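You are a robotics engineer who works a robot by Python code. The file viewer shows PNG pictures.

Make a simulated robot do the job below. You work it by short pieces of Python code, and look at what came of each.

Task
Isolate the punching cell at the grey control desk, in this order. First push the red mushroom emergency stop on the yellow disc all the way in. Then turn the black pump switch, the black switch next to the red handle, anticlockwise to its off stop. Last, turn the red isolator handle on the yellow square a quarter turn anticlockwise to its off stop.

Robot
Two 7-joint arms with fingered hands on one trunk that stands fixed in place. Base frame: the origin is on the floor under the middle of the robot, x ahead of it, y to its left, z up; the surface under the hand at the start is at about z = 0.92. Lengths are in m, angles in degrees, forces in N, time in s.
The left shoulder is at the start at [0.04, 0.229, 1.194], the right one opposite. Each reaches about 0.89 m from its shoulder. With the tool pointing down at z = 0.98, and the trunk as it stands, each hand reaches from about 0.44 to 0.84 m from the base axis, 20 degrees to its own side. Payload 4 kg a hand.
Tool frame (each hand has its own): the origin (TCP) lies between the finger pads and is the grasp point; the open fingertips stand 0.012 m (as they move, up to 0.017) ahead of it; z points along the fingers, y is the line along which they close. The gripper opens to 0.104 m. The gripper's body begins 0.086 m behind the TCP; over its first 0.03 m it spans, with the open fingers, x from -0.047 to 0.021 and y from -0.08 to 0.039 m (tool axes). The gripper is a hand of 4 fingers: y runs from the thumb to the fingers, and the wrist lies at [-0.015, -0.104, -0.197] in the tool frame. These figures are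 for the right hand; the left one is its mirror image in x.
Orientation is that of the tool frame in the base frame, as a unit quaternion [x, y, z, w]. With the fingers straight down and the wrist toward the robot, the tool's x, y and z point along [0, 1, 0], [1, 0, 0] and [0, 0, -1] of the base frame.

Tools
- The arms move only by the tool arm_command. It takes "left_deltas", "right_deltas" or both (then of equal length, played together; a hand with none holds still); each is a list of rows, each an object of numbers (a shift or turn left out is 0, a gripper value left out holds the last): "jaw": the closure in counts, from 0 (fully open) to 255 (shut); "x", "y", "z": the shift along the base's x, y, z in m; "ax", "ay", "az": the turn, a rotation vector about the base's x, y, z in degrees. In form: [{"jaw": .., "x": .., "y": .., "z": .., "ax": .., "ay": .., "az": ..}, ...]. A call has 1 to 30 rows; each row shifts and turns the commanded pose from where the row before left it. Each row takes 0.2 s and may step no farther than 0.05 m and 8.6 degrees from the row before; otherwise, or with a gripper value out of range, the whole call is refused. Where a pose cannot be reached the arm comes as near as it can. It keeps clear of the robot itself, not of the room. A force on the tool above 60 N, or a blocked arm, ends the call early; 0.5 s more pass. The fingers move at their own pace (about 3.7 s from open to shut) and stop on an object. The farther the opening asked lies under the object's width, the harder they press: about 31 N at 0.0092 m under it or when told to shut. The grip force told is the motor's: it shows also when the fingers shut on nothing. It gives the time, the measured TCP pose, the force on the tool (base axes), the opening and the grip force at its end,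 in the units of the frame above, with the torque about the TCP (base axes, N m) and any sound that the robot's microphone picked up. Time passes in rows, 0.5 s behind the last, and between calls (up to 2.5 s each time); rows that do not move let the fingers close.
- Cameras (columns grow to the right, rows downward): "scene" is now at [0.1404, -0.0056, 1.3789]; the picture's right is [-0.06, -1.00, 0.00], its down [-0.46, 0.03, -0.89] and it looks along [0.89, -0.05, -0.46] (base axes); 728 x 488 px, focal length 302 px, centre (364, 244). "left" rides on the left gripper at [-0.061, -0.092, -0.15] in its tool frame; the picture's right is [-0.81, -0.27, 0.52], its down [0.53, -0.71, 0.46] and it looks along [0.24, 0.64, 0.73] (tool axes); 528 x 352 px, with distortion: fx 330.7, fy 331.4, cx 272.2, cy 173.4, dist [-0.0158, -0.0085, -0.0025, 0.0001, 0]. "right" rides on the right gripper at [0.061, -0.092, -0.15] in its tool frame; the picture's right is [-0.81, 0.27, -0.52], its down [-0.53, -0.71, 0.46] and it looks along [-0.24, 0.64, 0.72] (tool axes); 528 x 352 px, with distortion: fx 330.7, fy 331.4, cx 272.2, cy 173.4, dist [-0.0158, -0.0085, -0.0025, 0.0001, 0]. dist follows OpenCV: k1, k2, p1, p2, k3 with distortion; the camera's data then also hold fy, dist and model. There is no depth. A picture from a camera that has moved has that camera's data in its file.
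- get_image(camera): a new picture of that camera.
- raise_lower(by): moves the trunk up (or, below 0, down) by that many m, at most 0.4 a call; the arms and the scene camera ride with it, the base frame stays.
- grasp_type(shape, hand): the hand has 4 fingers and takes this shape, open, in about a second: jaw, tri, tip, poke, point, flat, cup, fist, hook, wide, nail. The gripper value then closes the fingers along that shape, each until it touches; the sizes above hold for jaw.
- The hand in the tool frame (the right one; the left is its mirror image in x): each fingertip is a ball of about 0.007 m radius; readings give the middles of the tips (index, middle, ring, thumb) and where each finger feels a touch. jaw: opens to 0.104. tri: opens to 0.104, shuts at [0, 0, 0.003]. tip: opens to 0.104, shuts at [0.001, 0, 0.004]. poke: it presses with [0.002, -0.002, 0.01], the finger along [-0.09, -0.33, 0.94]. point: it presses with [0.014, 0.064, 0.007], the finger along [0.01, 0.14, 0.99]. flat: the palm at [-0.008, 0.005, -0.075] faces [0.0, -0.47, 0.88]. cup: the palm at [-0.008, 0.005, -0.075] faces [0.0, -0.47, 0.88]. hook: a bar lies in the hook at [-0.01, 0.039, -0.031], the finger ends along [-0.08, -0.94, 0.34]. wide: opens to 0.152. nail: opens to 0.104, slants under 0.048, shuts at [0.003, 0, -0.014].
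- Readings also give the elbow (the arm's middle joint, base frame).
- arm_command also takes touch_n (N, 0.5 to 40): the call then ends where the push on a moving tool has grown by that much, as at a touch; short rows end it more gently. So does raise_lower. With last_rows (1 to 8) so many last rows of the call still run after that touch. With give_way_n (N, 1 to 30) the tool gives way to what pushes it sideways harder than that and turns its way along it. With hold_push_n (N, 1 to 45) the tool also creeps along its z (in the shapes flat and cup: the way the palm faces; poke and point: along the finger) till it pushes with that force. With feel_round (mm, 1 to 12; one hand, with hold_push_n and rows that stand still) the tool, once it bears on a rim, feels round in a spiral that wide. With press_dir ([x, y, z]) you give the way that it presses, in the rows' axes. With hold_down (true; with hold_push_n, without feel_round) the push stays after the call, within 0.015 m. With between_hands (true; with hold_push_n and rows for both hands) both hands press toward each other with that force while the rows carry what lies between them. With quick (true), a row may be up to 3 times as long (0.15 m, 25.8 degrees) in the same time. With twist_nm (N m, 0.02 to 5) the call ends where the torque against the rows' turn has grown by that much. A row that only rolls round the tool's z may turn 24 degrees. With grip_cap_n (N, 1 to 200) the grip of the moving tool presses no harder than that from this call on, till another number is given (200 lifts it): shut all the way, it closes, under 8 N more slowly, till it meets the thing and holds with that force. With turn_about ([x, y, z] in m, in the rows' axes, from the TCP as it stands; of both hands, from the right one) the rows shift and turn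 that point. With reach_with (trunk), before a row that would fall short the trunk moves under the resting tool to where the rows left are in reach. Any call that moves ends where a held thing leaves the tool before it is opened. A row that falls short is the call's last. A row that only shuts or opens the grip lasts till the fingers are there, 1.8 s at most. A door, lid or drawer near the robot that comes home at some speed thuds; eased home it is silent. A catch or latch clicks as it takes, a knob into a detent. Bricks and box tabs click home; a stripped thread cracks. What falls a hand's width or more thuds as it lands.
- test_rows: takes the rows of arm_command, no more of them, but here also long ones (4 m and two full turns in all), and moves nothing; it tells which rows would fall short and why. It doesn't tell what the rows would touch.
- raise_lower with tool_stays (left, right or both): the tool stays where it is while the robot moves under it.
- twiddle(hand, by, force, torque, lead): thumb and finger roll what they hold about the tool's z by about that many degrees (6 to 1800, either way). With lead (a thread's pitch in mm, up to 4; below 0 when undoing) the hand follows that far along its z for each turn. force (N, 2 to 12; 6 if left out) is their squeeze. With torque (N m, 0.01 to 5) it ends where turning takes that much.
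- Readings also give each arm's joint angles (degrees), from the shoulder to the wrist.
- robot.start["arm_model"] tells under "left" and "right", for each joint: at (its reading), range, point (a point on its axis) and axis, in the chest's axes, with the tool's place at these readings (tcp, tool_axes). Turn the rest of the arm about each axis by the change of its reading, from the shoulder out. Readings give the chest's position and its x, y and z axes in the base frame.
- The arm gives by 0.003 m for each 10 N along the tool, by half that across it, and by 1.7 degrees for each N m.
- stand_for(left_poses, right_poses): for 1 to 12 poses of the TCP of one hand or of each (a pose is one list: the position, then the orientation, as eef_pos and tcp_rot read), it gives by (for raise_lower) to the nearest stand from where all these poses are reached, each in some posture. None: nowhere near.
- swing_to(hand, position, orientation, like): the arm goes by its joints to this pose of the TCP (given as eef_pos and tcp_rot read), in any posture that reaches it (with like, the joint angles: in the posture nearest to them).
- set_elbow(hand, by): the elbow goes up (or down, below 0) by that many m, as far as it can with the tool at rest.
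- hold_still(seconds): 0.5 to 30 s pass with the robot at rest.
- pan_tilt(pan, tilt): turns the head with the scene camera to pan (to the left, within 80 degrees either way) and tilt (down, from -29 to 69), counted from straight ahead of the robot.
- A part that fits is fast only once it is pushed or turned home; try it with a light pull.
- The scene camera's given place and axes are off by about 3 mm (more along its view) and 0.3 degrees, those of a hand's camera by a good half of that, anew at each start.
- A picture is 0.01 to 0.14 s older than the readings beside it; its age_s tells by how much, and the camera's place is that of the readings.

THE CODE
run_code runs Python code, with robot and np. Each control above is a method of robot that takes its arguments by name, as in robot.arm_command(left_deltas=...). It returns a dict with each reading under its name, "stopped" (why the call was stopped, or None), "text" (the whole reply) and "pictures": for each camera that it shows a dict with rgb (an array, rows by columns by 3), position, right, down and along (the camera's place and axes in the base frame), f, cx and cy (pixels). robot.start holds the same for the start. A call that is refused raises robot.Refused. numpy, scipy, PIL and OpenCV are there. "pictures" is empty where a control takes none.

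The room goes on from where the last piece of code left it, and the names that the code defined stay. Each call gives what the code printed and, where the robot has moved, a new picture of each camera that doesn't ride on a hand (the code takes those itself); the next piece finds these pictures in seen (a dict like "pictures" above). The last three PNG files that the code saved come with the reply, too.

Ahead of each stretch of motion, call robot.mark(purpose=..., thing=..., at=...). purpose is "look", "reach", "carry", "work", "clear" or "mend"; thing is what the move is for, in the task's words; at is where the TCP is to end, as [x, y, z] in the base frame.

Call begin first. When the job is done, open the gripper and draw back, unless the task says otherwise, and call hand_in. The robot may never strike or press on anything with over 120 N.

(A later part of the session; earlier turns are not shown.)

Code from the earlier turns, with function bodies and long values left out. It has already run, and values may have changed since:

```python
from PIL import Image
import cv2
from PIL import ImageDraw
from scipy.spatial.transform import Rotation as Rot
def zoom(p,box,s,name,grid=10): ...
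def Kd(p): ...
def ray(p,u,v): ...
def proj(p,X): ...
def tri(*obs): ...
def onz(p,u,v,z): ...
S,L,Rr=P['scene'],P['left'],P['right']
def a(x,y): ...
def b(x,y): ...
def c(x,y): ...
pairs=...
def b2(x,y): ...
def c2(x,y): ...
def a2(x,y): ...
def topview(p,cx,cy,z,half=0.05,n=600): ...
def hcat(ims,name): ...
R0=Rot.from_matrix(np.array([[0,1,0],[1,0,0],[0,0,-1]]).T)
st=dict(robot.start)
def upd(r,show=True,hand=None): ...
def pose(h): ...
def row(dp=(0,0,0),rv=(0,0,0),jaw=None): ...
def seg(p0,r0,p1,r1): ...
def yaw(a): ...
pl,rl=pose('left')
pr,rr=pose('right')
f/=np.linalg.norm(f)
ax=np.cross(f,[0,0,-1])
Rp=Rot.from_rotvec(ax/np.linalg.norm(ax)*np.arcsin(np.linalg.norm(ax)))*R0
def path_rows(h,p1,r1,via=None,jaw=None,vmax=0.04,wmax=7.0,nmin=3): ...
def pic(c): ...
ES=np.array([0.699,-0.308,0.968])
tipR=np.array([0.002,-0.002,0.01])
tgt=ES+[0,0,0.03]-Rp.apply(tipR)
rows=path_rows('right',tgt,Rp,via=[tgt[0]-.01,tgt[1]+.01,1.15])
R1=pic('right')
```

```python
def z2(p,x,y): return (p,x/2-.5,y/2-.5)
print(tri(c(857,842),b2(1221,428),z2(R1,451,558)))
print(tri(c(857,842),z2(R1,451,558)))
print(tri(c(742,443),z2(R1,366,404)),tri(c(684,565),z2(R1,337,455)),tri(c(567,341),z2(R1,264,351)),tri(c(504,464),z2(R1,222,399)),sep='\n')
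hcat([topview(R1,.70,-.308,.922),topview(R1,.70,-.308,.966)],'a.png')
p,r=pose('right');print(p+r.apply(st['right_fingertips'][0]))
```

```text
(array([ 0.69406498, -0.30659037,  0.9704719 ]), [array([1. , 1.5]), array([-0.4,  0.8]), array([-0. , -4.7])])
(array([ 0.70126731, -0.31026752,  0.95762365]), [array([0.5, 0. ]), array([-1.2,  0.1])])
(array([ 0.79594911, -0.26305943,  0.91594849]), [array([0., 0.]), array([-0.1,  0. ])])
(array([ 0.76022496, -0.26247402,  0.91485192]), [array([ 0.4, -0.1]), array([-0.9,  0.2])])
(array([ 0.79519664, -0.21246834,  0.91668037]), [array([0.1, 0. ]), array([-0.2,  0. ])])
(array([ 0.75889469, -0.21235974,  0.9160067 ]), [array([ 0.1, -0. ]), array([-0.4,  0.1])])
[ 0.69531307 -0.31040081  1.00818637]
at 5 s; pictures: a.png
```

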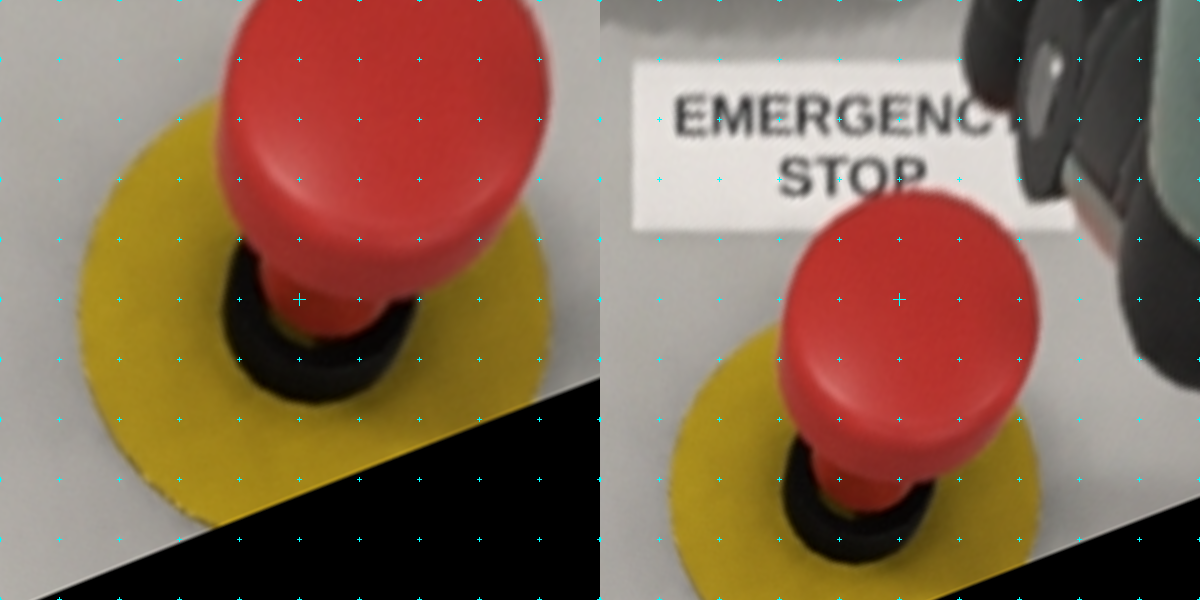

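```python
robot.mark(purpose='work',thing='red mushroom emergency stop',at=[0.6985,-0.3124,0.96])
rows=[row((0.004/6,0,-0.005)) for i in range(6)]+[row((0,0,-0.002)) for i in range(15)]
upd(robot.arm_command(right_deltas=rows,touch_n=25),hand='right')
p,r=pose('right');print(p+r.apply(st['right_fingertips'][0]))
R2=pic('right');zoom(R2,(0,0,528,352),2,'a.png',50)
S2=pic('scene');hcat([zoom(S,(445,260,515,325),9,None),zoom(S2,(445,260,515,325),9,None)],'b.png')
```

```text
t: 9.7
right_eef_pos: [0.7018, -0.3105, 0.9679]
right_tcp_rot: [0.695, 0.696, 0.156, 0.091]
right_force: [0.9, -1.0, 3.1]
right_torque: [0.0, 0.02, 0.0]
right_grip_width: 0.0001
right_grasp_force: 0.0
right_shape: poke
right_fingertips: [[0.0017, 0.0026, 0.0042], [-0.009, -0.004, -0.0458], [-0.0247, -0.0066, -0.0555], [0.0059, -0.0024, -0.0407]]
right_touch: [[0.0014, 0.0016, 0.0088], -, -, -]
right_joint angles: [96.6, 55.6, -111.4, 92.9, -142.5, 33.0, -105.0]
right_elbow: [0.2591, -0.4953, 1.206]
right joints allow a turn about the tool's z of: [140.0, -20.0]
trunk travel left (down, up): [-0.4, 0.107]
chest position: [0.0151, -0.0004, 1.1945]
chest axes: [[0.9999, 0.0, -0.0136], [0.0, 1.0, -0.0002], [0.0136, 0.0002, 0.9999]]
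head pan, tilt: [-3.5, 26.6]
heard: click
stopped in row 21 (right hand): the force on the tool changed by as much as was asked; the commanded pose now lies on the row's line, as far along as the tool got
[ 0.70565439 -0.30846455  0.96502066]
at 10 s; pictures: scene, a.png, b.png
```

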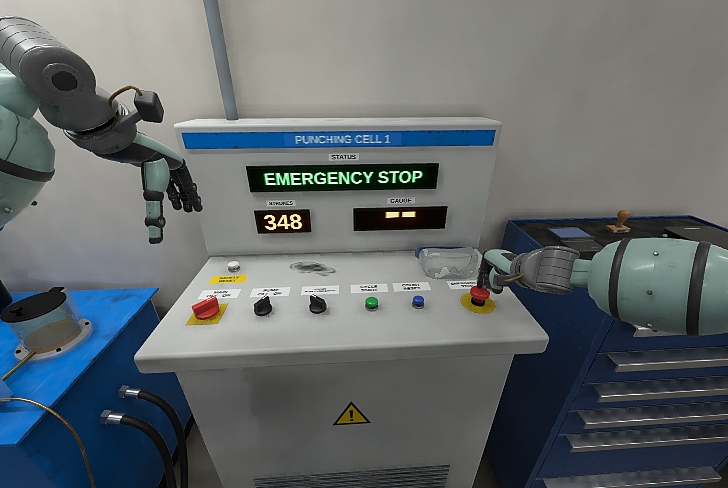

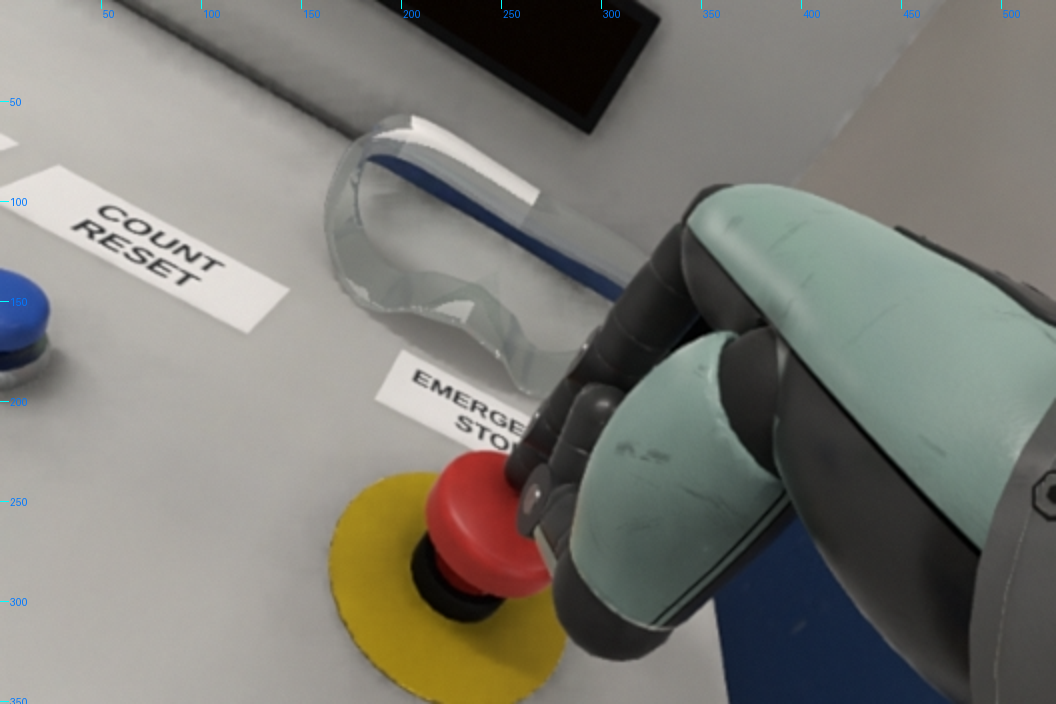

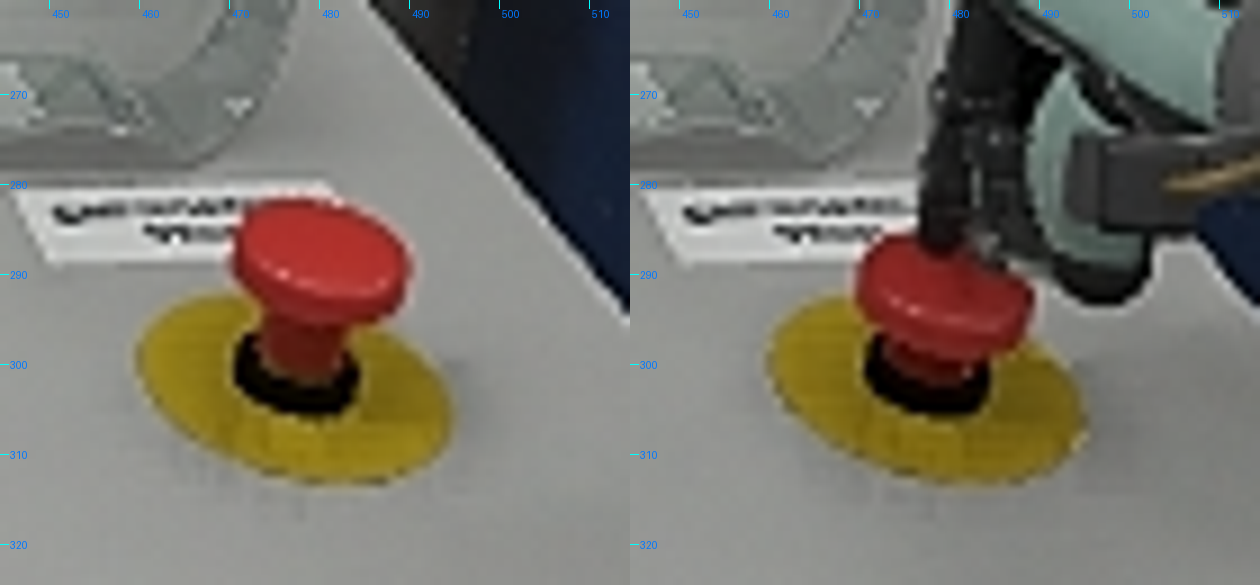

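```python
tgt=[0.62,-0.31,1.11]
robot.mark(purpose='clear',thing='red mushroom emergency stop',at=tgt)
rows=path_rows('right',tgt,Rp,via=[0.70,-0.311,1.07])
print(len(rows),robot.test_rows(right_deltas=rows)['text'])
upd(robot.arm_command(right_deltas=rows),hand='right')
S3=pic('scene');hcat([zoom(S2,(445,260,515,325),9,None),zoom(S3,(445,260,515,325),9,None)],'b.png')
pl,rl=pose('left')
rows=[seg(pl,rl,[.701,.193,1.0],yaw(-30)),row((0,0,-.06)),row(rv=(0,0,65)),row((0,0,.05)),row((0,.125,0),(0,0,-80)),row((0,0,-.05)),row(rv=(0,0,100)),row((0,0,.1))]
print(robot.test_rows(left_deltas=rows)['text'])
```

```text
6 every row is in reach
right fingertips at the last pose, as now bent (base frame): [[0.622, -0.308, 1.105], [0.599, -0.323, 1.15], [0.594, -0.34, 1.156], [0.602, -0.308, 1.146]]
t: 11.4
right_eef_pos: [0.6172, -0.3123, 1.1073]
right_tcp_rot: [0.698, 0.696, 0.147, 0.083]
right_force: [0.4, -0.2, 0.6]
right_torque: [0.0, 0.0, 0.0]
right_grip_width: 0.0001
right_grasp_force: 0.1
right_shape: poke
right_fingertips: [[0.003, 0.0006, 0.0033], [-0.009, -0.004, -0.0458], [-0.0247, -0.0066, -0.0555], [0.0059, -0.0024, -0.0407]]
right_joint angles: [118.8, 67.1, -112.9, 112.0, -122.2, 48.9, -118.1]
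right_elbow: [0.1866, -0.5374, 1.2623]
right joints allow a turn about the tool's z of: [320.0, -20.0]
trunk travel left (down, up): [-0.4, 0.107]
chest position: [0.015, -0.0006, 1.1945]
chest axes: [[0.9999, 0.0, -0.0135], [0.0, 1.0, 0.0], [0.0135, 0.0, 0.9999]]
head pan, tilt: [-3.5, 26.5]
every row is in reach
left fingertips at the last pose, as now bent (base frame): [[0.737, 0.362, 1.038], [0.724, 0.373, 1.037], [0.71, 0.383, 1.041], [0.665, 0.27, 1.039]]
at 11 s; pictures: scene, b.png
```

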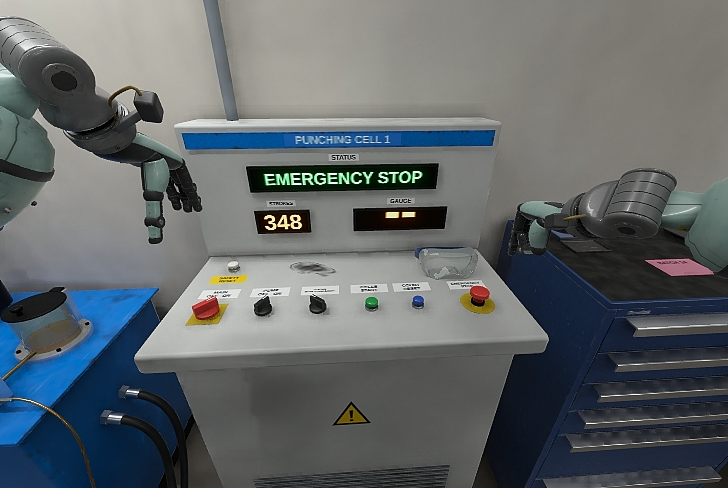

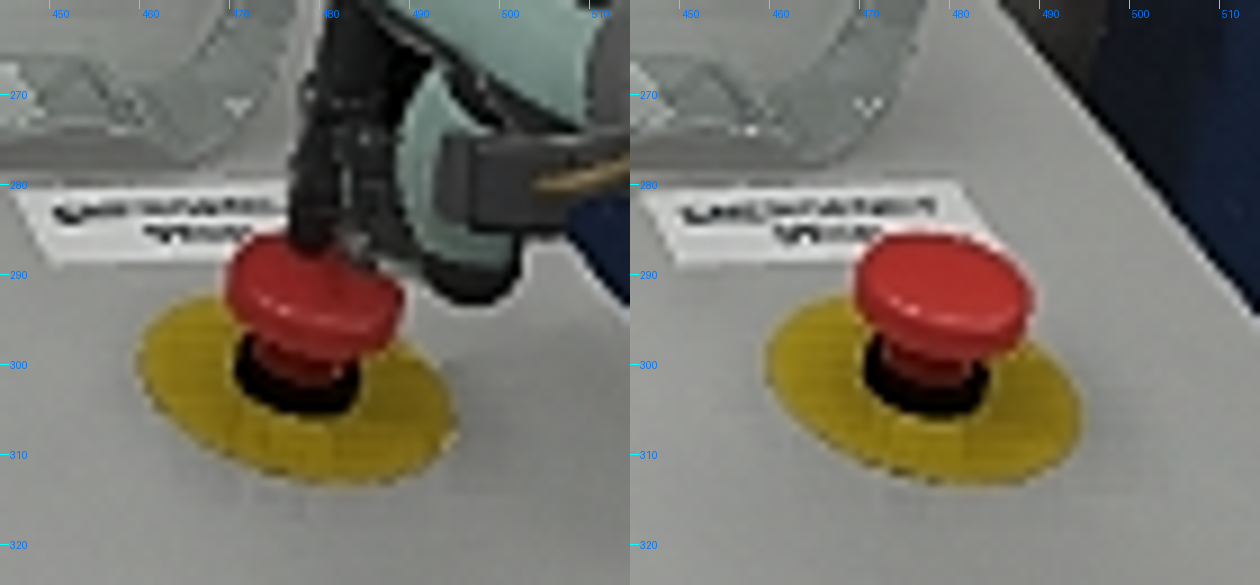

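```python
PU=np.array([0.701,0.193]);RD=np.array([0.701,0.318])
tgt=[PU[0],PU[1],0.995]
robot.mark(purpose='reach',thing='black pump switch',at=[PU[0],PU[1],0.943])
upd(robot.grasp_type(shape='tri',hand='left'),False)
rows=path_rows('left',tgt,yaw(-30),via=[PU[0]-.01,PU[1]+.005,1.13],jaw=105)
print(len(rows),robot.test_rows(left_deltas=rows)['text'])
upd(robot.arm_command(left_deltas=rows),hand='left')
L1=pic('left');zoom(L1,(0,0,528,352),2,'a.png',50)
hcat([topview(L1,*PU,.954),topview(L1,*PU,.935)],'b.png')
```

```text
8 every row is in reach
left fingertips at the last pose, as now bent (base frame): [[0.745, 0.157, 0.993], [0.755, 0.172, 0.992], [0.705, 0.218, 1.048], [0.647, 0.223, 0.994]]
t: 15.1
left_eef_pos: [0.6989, 0.1927, 0.9949]
left_tcp_rot: [0.866, 0.5, 0.002, 0.001]
left_force: [0.6, 0.5, 1.1]
left_torque: [0.01, -0.02, -0.01]
left_grip_width: 0.0606
left_grasp_force: 0.0
left_shape: tri
left_fingertips: [[-0.0087, 0.037, 0.0039], [0.0088, 0.0363, 0.0049], [0.0255, -0.0072, -0.0553], [0.0003, -0.0388, 0.0039]]
left_joint angles: [70.3, 33.3, -53.6, 75.5, 64.1, -71.2, 2.8]
left_elbow: [0.3308, 0.397, 1.1098]
left joints allow a turn about the tool's z of: [50.0, -120.0]
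trunk travel left (down, up): [-0.4, 0.107]
chest position: [0.015, -0.0007, 1.1948]
chest axes: [[0.9999, 0.0, -0.0136], [0.0, 1.0, 0.0001], [0.0136, -0.0001, 0.9999]]
head pan, tilt: [-3.5, 26.5]
at 15 s; pictures: scene, a.png, b.png
```

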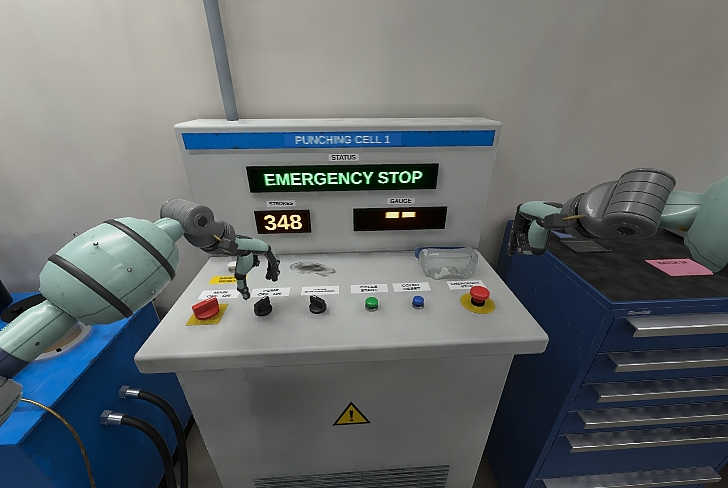

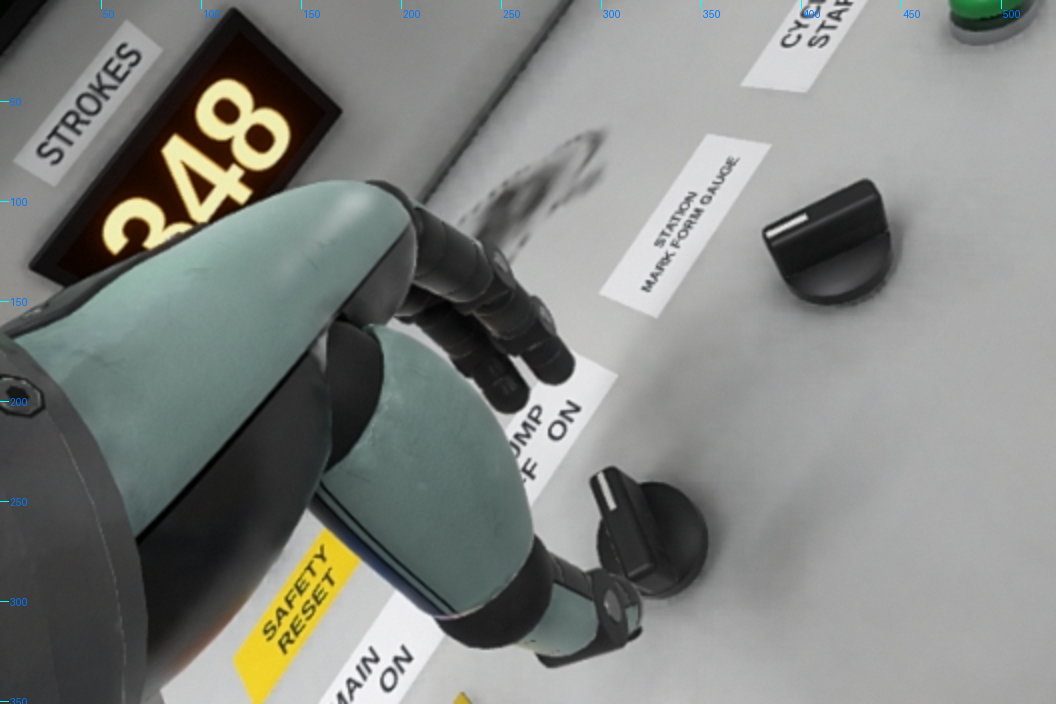

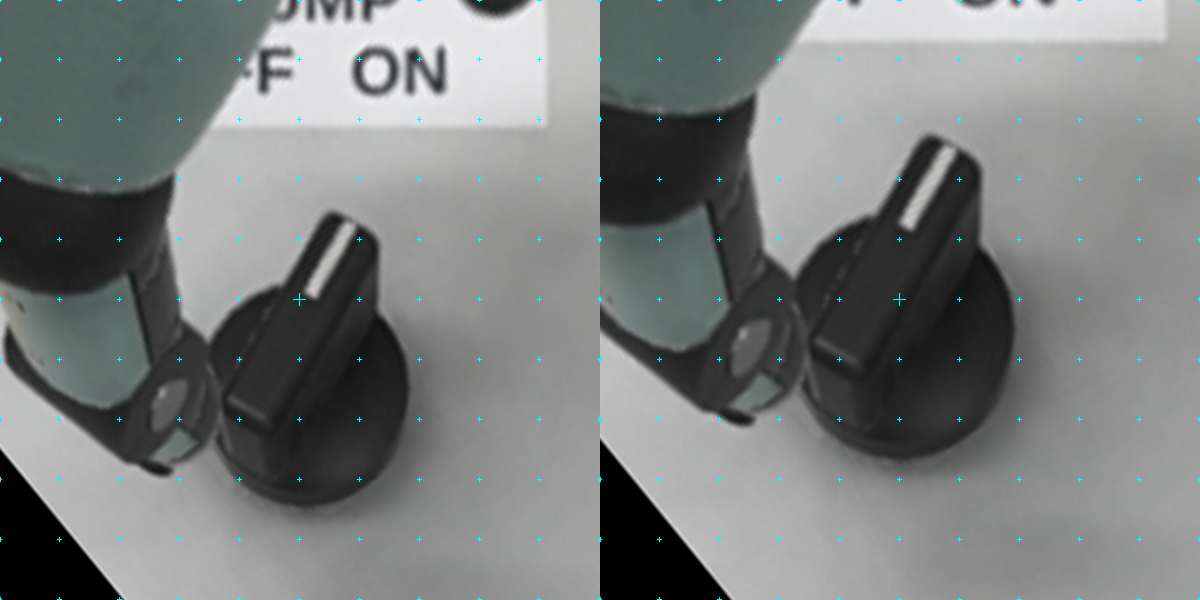

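```python
def tv(p,cx,cy,z,u,v,half=.05,n=600):
    X=[cx+half-v/(n-1)*2*half,cy+half-u/(n-1)*2*half,z];uv=proj(p,X)[0];return (p,uv[0],uv[1])
print('stripe in',tri(tv(L,.702,.193,.954,306,287),tv(L1,*PU,.954,310,297)))
print('stripe out',tri(tv(L,.702,.193,.954,348,205),tv(L1,*PU,.954,350,220)))
print('tail',tri(a(917,552),tv(L1,*PU,.954,250,411)))
print('lab',tri(a(1030,199),z2(L1,618,376)))
print('lab',tri(a2(123,635),z2(L1,599,293)),tri(a2(543,370),z2(L1,707,134)),tri(a2(663,476),z2(L1,772,145)),tri(a2(219,749),z2(L1,656,318)),sep='\n')
p,r=pose('left');T=p+r.apply(st['left_fingertips']);print(T,(proj(L1,T)+.5)*2)
im=zoom(L1,(220,150,380,340),6,None);d=ImageDraw.Draw(im)
for t in T:
    u,v=(proj(L1,t)[0]-[220,150]+.5)*6;rad=0.007/np.linalg.norm(t-L1['position'])*331*6;d.ellipse([u-rad,v-rad,u+rad,v+rad],outline=(255,0,0))
hcat([im,zoom(seen['scene'],(215,225,300,325),11,None)],'a.png')
```

```text
stripe in (array([0.72354536, 0.1922833 , 0.91766107]), [array([-0.1,  0.3]), array([-0. , -0.6])])
stripe out (array([0.73973737, 0.1844633 , 0.91595438]), [array([-0.1,  0.1]), array([ 0.1, -0.3])])
tail (array([0.69294177, 0.20293086, 0.93640088]), [array([0.7, 1. ]), array([-2. , -1.5])])
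lab (array([0.77072027, 0.14373348, 0.90031533]), [array([ 0.5, -0.1]), array([-0.7,  0.4])])
lab
(array([0.80229738, 0.11353575, 0.90877322]), [array([ 0.8, -0. ]), array([-1. ,  0.4])])
(array([0.79731893, 0.01891688, 0.9151426 ]), [array([0.9, 0.3]), array([-1.3,  0. ])])
(array([0.75937677, 0.02008413, 0.9167889 ]), [array([0.9, 0.5]), array([-1.5, -0.2])])
(array([0.7633559 , 0.11428234, 0.91102694]), [array([0.6, 0.1]), array([-0.9,  0.2])])
[[0.72661075 0.16666731 0.99111669]
 [0.73475851 0.18217323 0.99015721]
 [0.70516702 0.21836899 1.05023541]
 [0.66546545 0.21236002 0.99085597]] [[547.43366016 368.2188182 ]
 [505.35035998 400.02153398]
 [336.00391653 482.72399691]
 [603.62669494 616.60650189]]
at 15 s; pictures: a.png
```

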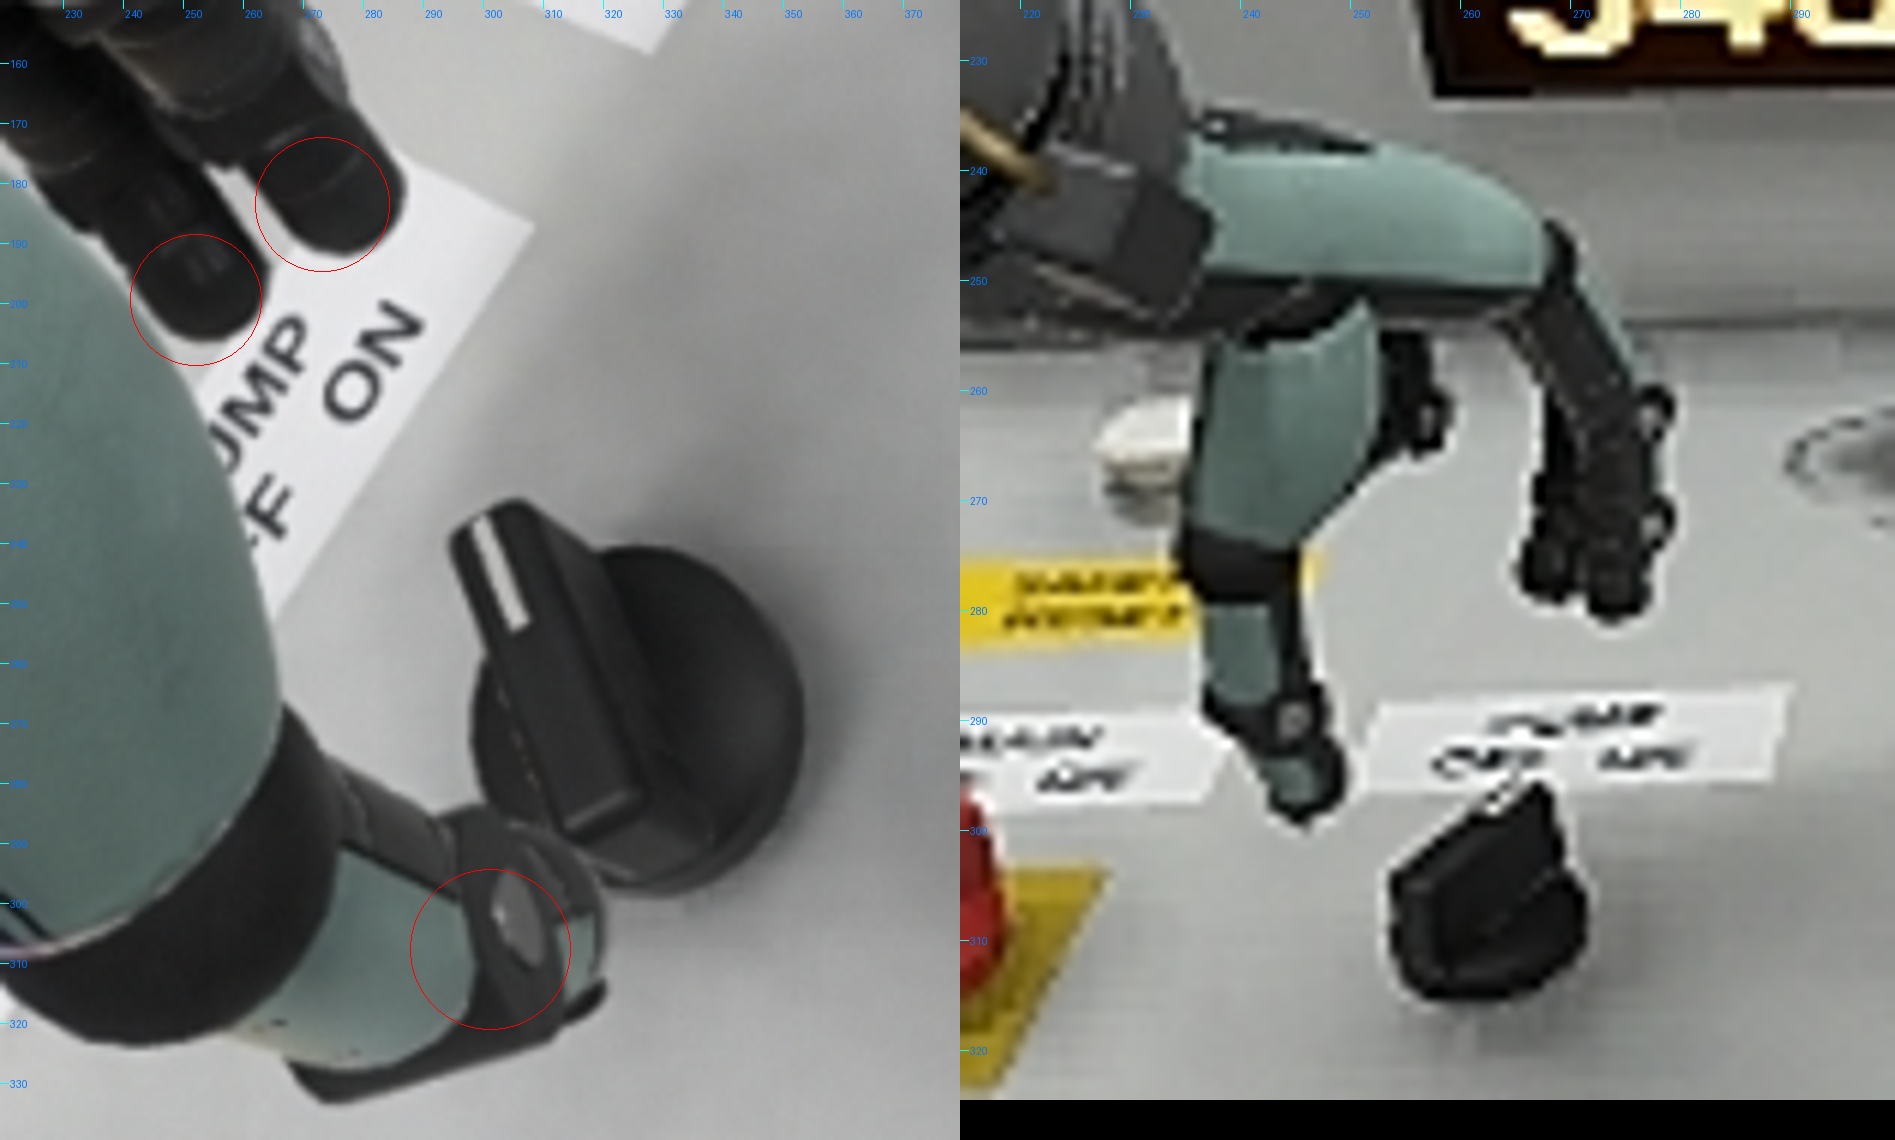

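```python
from scipy.optimize import least_squares
S4=seen['scene']
cam={id(S):0,id(S4):0,id(L):1,id(L1):1,id(Rr):2,id(R1):2,id(R2):2}
plane={k:[o for o in v] for k,v in pairs.items() if v[1] and k[:3] in('ysq','mai','saf') or k in('pump1','pump2','pump3','pump4')}
plane['pump3'].append((L1,220+536/6-.5,150+226/6-.5))
plane['ysq2'].append(z2(L1,462,692))
plane['saf1'].append(z2(L1,232,660))
plane.update({'es1':[c(742,443),b2(911,369),z2(R1,366,404),z2(R2,402,349)],'es4':[c(684,565),b2(948,447),z2(R1,337,455),z2(R2,374,398)],
 'cr1':[c(212,129),b2(422,387),z2(R1,54,241),z2(R2,59,165)],'cr2':[c(567,341),b2(745,376),z2(R1,264,351),z2(R2,290,290)],'cr3':[c(504,464),b2(776,450),z2(R1,222,399),z2(R2,248,334)],'cr4':[c(132,247),b2(443,466)],
 'st2':[c2(549,346),a2(543,370),z2(L1,707,134),b(1478,271)],'st3':[c2(437,457),a2(663,476),z2(L1,772,145),b(1477,351)],'st1':[c2(120,87),a2(123,635),z2(L1,599,293),b(1143,286)],'st4':[a2(219,749),z2(L1,656,318),b(1130,362)],
 'cy1':[c2(677,423),a2(683,284),b2(48,405),z2(L1,740,85)],'cy4':[c2(570,535),a2(811,387),b2(53,479),z2(L1,807,93)]})
def l1z(x,y): return (L1,220+x/6-.5,150+y/6-.5)
free={'p_in':[a(916,446),l1z(521,629),b(793,392)],'p_out':[a(918,375),l1z(480,517),b(830,364)],'p_tail':[a(917,552),l1z(603,815),b(722,446)],
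 'r_tip':list(pairs['redtip']),'r_tail':list(pairs['redtail'])}
def corr(p,e):
    Rm=np.array([p['right'],p['down'],p['along']]).T
    q=dict(p);q['position']=p['position']+Rm@e[:3]*1e-3
    Rn=Rm@Rot.from_rotvec(e[3:],degrees=True).as_matrix();q['right'],q['down'],q['along']=Rn.T;return q
known=[(l1z(345,195),T[0],2.0),(l1z(208,283),T[1],2.0)]
def BA():
    pk,fk=list(plane),list(free)
    x0=np.concatenate([np.zeros(18),[921]]+[onz(*plane[k][0],.921)[:2]*1e3 for k in pk]+[onz(*free[k][0],.954)*1e3 for k in fk])
    def unp(x):
        E=x[:18].reshape(3,6);pts={k:np.array([*x[19+2*i:21+2*i],x[18]])*1e-3 for i,k in enumerate(pk)}
        o=19+2*len(pk);pts.update({k:x[o+3*i:o+3*i+3]*1e-3 for i,k in enumerate(fk)});return E,pts
    def res(x):
        E,pts=unp(x);out=[E[0]/[2,2,4,.25,.25,.25],E[1]/[1.2,1.2,2.2,.15,.15,.15],E[2]/[1.2,1.2,2.2,.15,.15,.15]];C={}
        for k,obs in {**plane,**free}.items():
            for p,u,v in obs:
                if id(p) not in C:C[id(p)]=corr(p,E[cam[id(p)]])
                out.append((proj(C[id(p)],pts[k])[0]-[u,v])/.35)
        for (p,u,v),X,s in known: out.append((proj(corr(p,E[cam[id(p)]]),X)[0]-[u,v])/s)
        return np.concatenate(out)
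    s=least_squares(res,x0,loss='soft_l1',diff_step=1e-5,max_nfev=30);print('rms',np.sqrt(np.mean(s.fun**2)));return unp(s.x)
E,pts=BA();print(E.round(2))
for k,v in pts.items():print(k,v.round(4))
zt=pts['p_in'][2]
hcat([topview(corr(L1,E[1]),*PU,zt),topview(corr(L,E[1]),*PU,zt),topview(corr(L,E[1]),*RD,zt)],'b.png')
```

```text
rms 0.5734841798562023
[[-1.7  -0.11 -2.81 -0.36  0.03  0.12]
 [-2.68  0.85 -0.61 -0.27  0.2   0.04]
 [-0.25  0.56  0.53 -0.12  0.14 -0.05]]
ysq2 [0.7361 0.2871 0.9167]
ysq3 [0.6654 0.2866 0.9167]
ysq4 [0.6654 0.3568 0.9167]
main1 [0.7945 0.3708 0.9167]
main2 [0.7945 0.2739 0.9167]
main3 [0.7576 0.2737 0.9167]
main4 [0.7574 0.3694 0.9167]
pump1 [0.7945 0.2441 0.9167]
pump2 [0.7943 0.1478 0.9167]
pump3 [0.758  0.1482 0.9167]
pump4 [0.7575 0.2435 0.9167]
saf1 [0.8597 0.37   0.9167]
saf2 [0.8597 0.2742 0.9167]
saf3 [0.8237 0.2735 0.9167]
saf4 [0.8226 0.3692 0.9167]
es1 [ 0.7944 -0.2643  0.9167]
es4 [ 0.7582 -0.2638  0.9167]
cr1 [ 0.7945 -0.1182  0.9167]
cr2 [ 0.7942 -0.214   0.9167]
cr3 [ 0.7578 -0.214   0.9167]
cr4 [ 0.758  -0.1179  0.9167]
st2 [0.7944 0.0225 0.9167]
st3 [0.758  0.0225 0.9167]
st1 [0.7942 0.1181 0.9167]
st4 [0.7582 0.1182 0.9167]
cy1 [ 0.7942 -0.0077  0.9167]
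cy4 [ 0.7577 -0.0074  0.9167]
p_in [0.7038 0.1944 0.951 ]
p_out [0.7172 0.1869 0.9497]
p_tail [0.6839 0.2049 0.9512]
r_tip [0.7184 0.3047 0.9524]
r_tail [0.6841 0.3393 0.9505]
at 15 s; pictures: b.png
```

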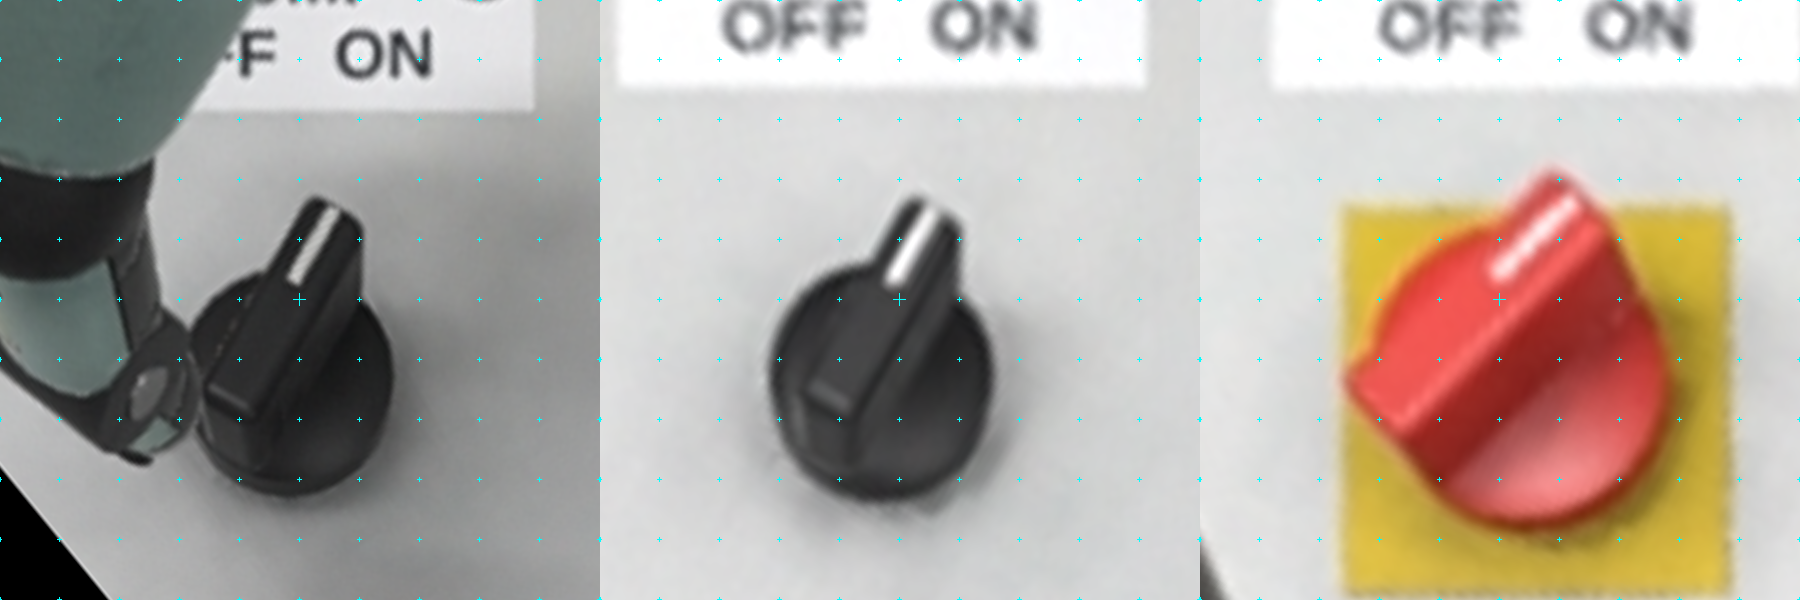

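```python
PU=np.array([0.7005,0.1958]);RD=np.array([0.7007,0.3216])
off=yaw(-30).apply([0,0.001,0])
tgt=np.array([PU[0],PU[1],0.940])+off
robot.mark(purpose='reach',thing='black pump switch',at=tgt.tolist())
rows=path_rows('left',tgt,yaw(-30),via=[tgt[0],tgt[1],0.975],jaw=128,vmax=0.015)
upd(robot.arm_command(left_deltas=rows),hand='left')
L2=pic('left')
if np.linalg.norm(st['left_force'])<3 and np.linalg.norm(pose('left')[0]-tgt)<0.0025:
    upd(robot.arm_command(left_deltas=[{'jaw':255}],grip_cap_n=18),hand='left')
L3=pic('left')
hcat([zoom(L2,(200,140,360,340),5,None),zoom(L3,(200,140,360,340),5,None)],'a.png')
zoom(pic('scene'),(215,245,300,330),10,'b.png')
```

```text
t: 16.5
left_eef_pos: [0.6994, 0.1968, 0.9404]
left_tcp_rot: [0.866, 0.5, -0.002, -0.004]
left_force: [0.5, -0.8, 0.6]
left_torque: [0.03, -0.01, 0.03]
left_grip_width: 0.0522
left_grasp_force: 0.1
left_shape: tri
left_fingertips: [[-0.0091, 0.0332, 0.0027], [0.0093, 0.0331, 0.0042], [0.0255, -0.0072, -0.0553], [-0.0007, -0.0343, 0.0031]]
left_joint angles: [65.5, 33.0, -54.1, 73.2, 62.7, -66.3, 0.5]
left_elbow: [0.3232, 0.3966, 1.0857]
left joints allow a turn about the tool's z of: [40.0, -120.0]
trunk travel left (down, up): [-0.4, 0.107]
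chest position: [0.0153, -0.0007, 1.1948]
chest axes: [[0.9999, 0.0, -0.0138], [0.0, 1.0, 0.0001], [0.0138, -0.0001, 0.9999]]
head pan, tilt: [-3.5, 26.5]
at 16 s; pictures: scene, a.png, b.png
```

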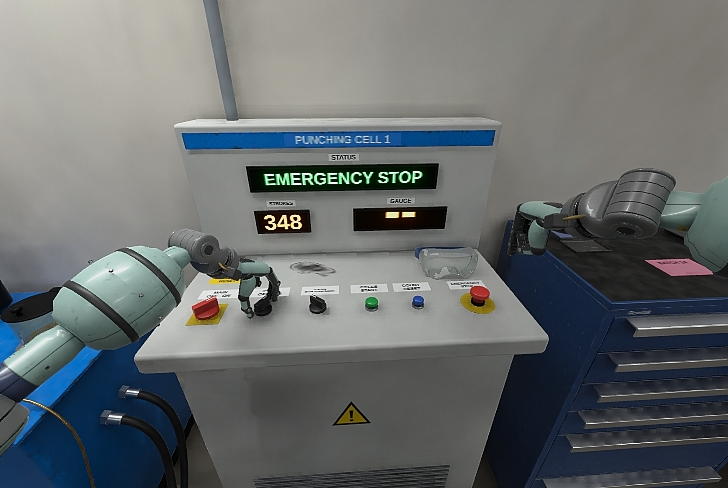

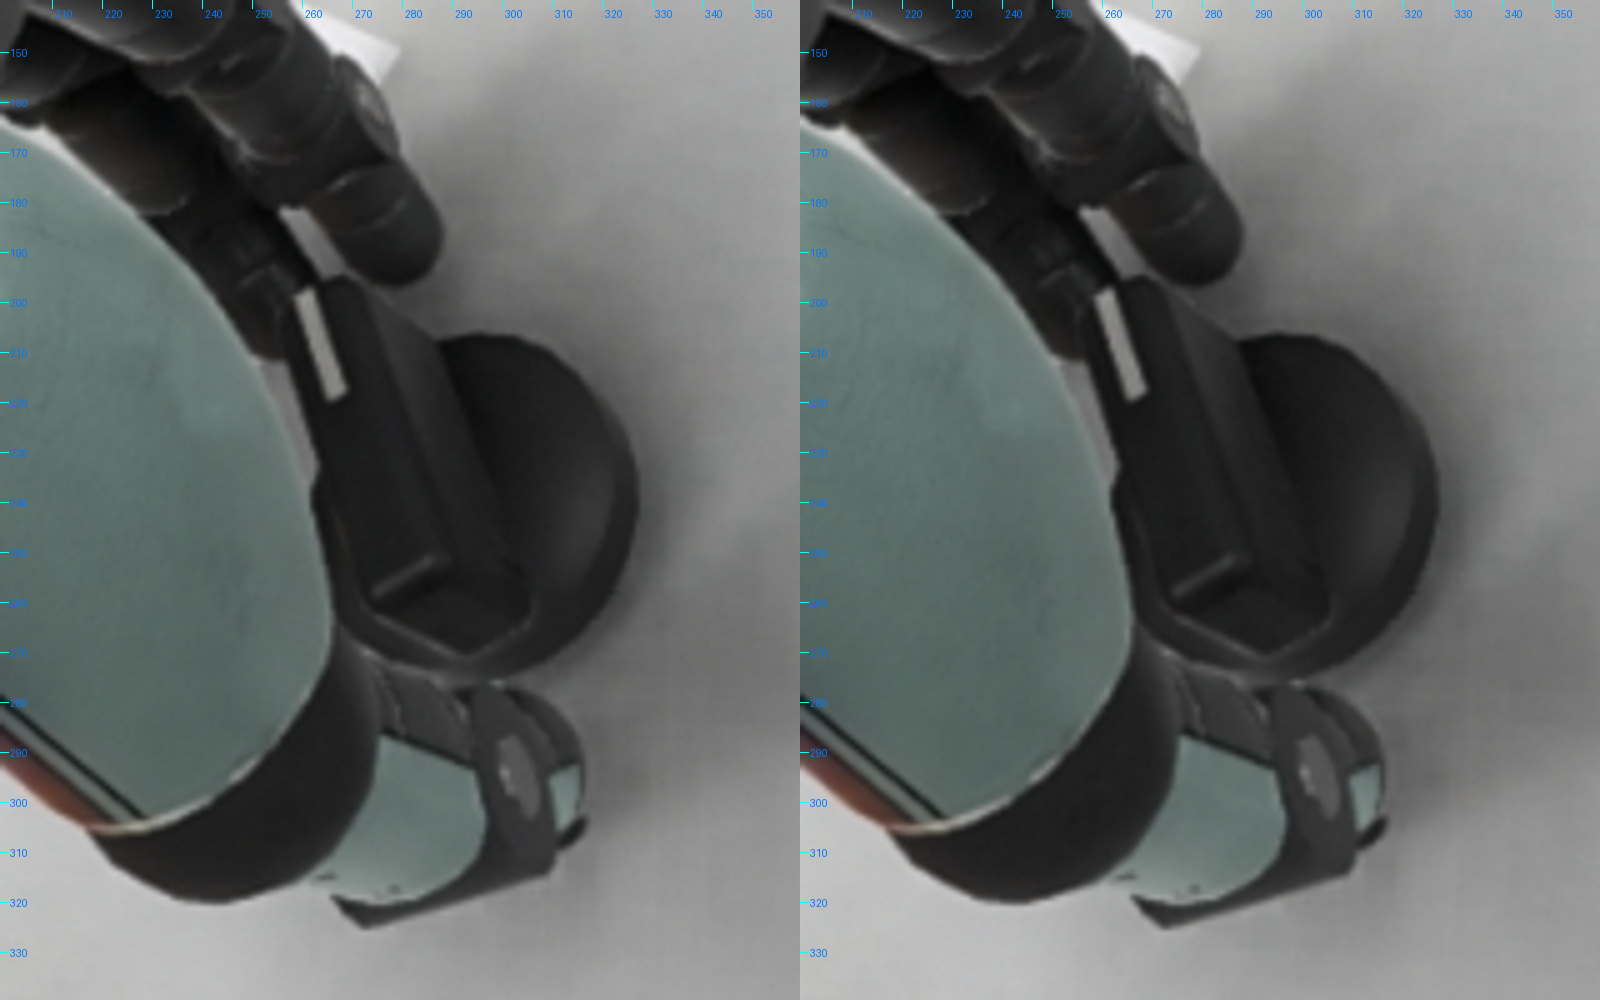

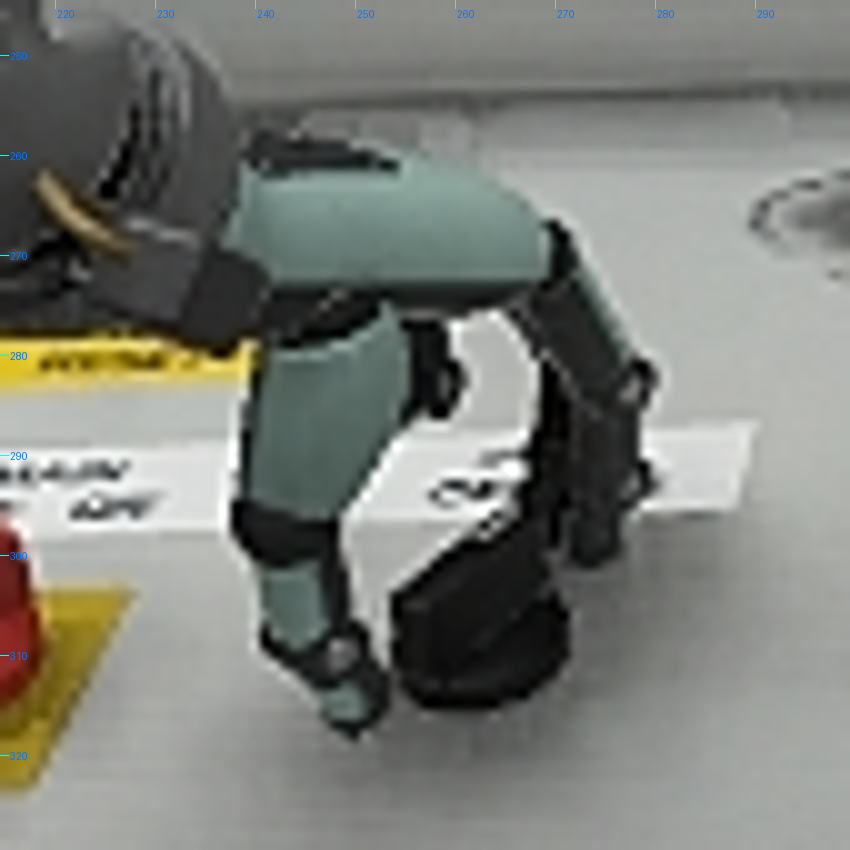

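```python
def l2z(x,y): return (L2,200+x/5-.5,140+y/5-.5)
cam[id(L2)]=1
free['p_in'].append(l2z(338,397));free['p_out'].append(l2z(303,291));free['p_tail'].append(l2z(406,577));plane['pump3'].append(l2z(402,50))
E,pts=BA();print(E.round(2))
p,r=pose('left')
for k in['p_in','p_out','p_tail','pump3','r_tip','r_tail']:print(k,pts[k].round(4),r.inv().apply(pts[k]-p).round(4))
C=corr(L2,E[1])
for o in[l2z(303,291),l2z(406,577)]:
    X=onz(C,o[1],o[2],pts['p_in'][2]);print(X.round(4),r.inv().apply(X-p).round(4))
```

```text
rms 0.8696251393993145
[[-2.84 -0.77 -3.15 -0.42  0.09  0.23]
 [-1.03  1.1  -1.51 -0.24 -0.    0.25]
 [-1.07 -0.01 -1.13 -0.25  0.12 -0.04]]
p_in [0.7018 0.1947 0.9535] [-0.0006  0.003  -0.0132]
p_out [0.7151 0.1873 0.9524] [-0.0004  0.0182 -0.0121]
p_tail [0.6827 0.2053 0.9532] [-0.001  -0.0188 -0.0127]
pump3 [0.7568 0.1487 0.9176] [-0.013   0.074   0.0221]
r_tip [0.7174 0.3047 0.9538] [ 0.1025 -0.0385 -0.013 ]
r_tail [0.6832 0.3393 0.9519] [ 0.1153 -0.0853 -0.0106]
[0.7148 0.1877 0.9535] [-0.0002  0.0177 -0.0133]
[0.6827 0.2055 0.9535] [-0.0008 -0.0189 -0.013 ]
at 16 s; pictures: none, as the robot has not moved
```

```python
upd(robot.arm_command(left_deltas=[{'jaw':255}],grip_cap_n=18),hand='left')
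L3=pic('left')
hcat([zoom(L3,(200,140,360,340),5,None),zoom(pic('scene'),(215,245,300,330),10,None)],'a.png')
```

```text
t: 18.2
left_eef_pos: [0.6999, 0.1969, 0.9404]
left_tcp_rot: [0.865, 0.501, -0.002, -0.003]
left_force: [1.7, 1.2, 0.7]
left_mean force: [0.72, 0.37, 0.23]
left_torque: [-0.02, -0.04, 0.04]
left_grip_width: 0.032
left_grasp_force: 8.2
left_shape: tri
left_fingertips: [[-0.0094, 0.0248, 0.0041], [0.0086, 0.0199, 0.0041], [0.0252, -0.0066, -0.0591], [0.0005, -0.0258, 0.0029]]
left_touch: [[-0.0086, 0.0205, 0.0039], [0.0053, 0.0178, 0.0098], -, [-0.0002, -0.0203, 0.0027]]
left_joint angles: [65.5, 33.0, -54.1, 73.2, 62.7, -66.3, 0.5]
left_elbow: [0.3232, 0.3966, 1.0857]
left joints allow a turn about the tool's z of: [40.0, -120.0]
trunk travel left (down, up): [-0.4, 0.107]
chest position: [0.0153, -0.0006, 1.1948]
chest axes: [[0.9999, 0.0, -0.0138], [0.0, 1.0, 0.0], [0.0138, 0.0, 0.9999]]
head pan, tilt: [-3.5, 26.5]
at 18 s; pictures: scene, a.png
```

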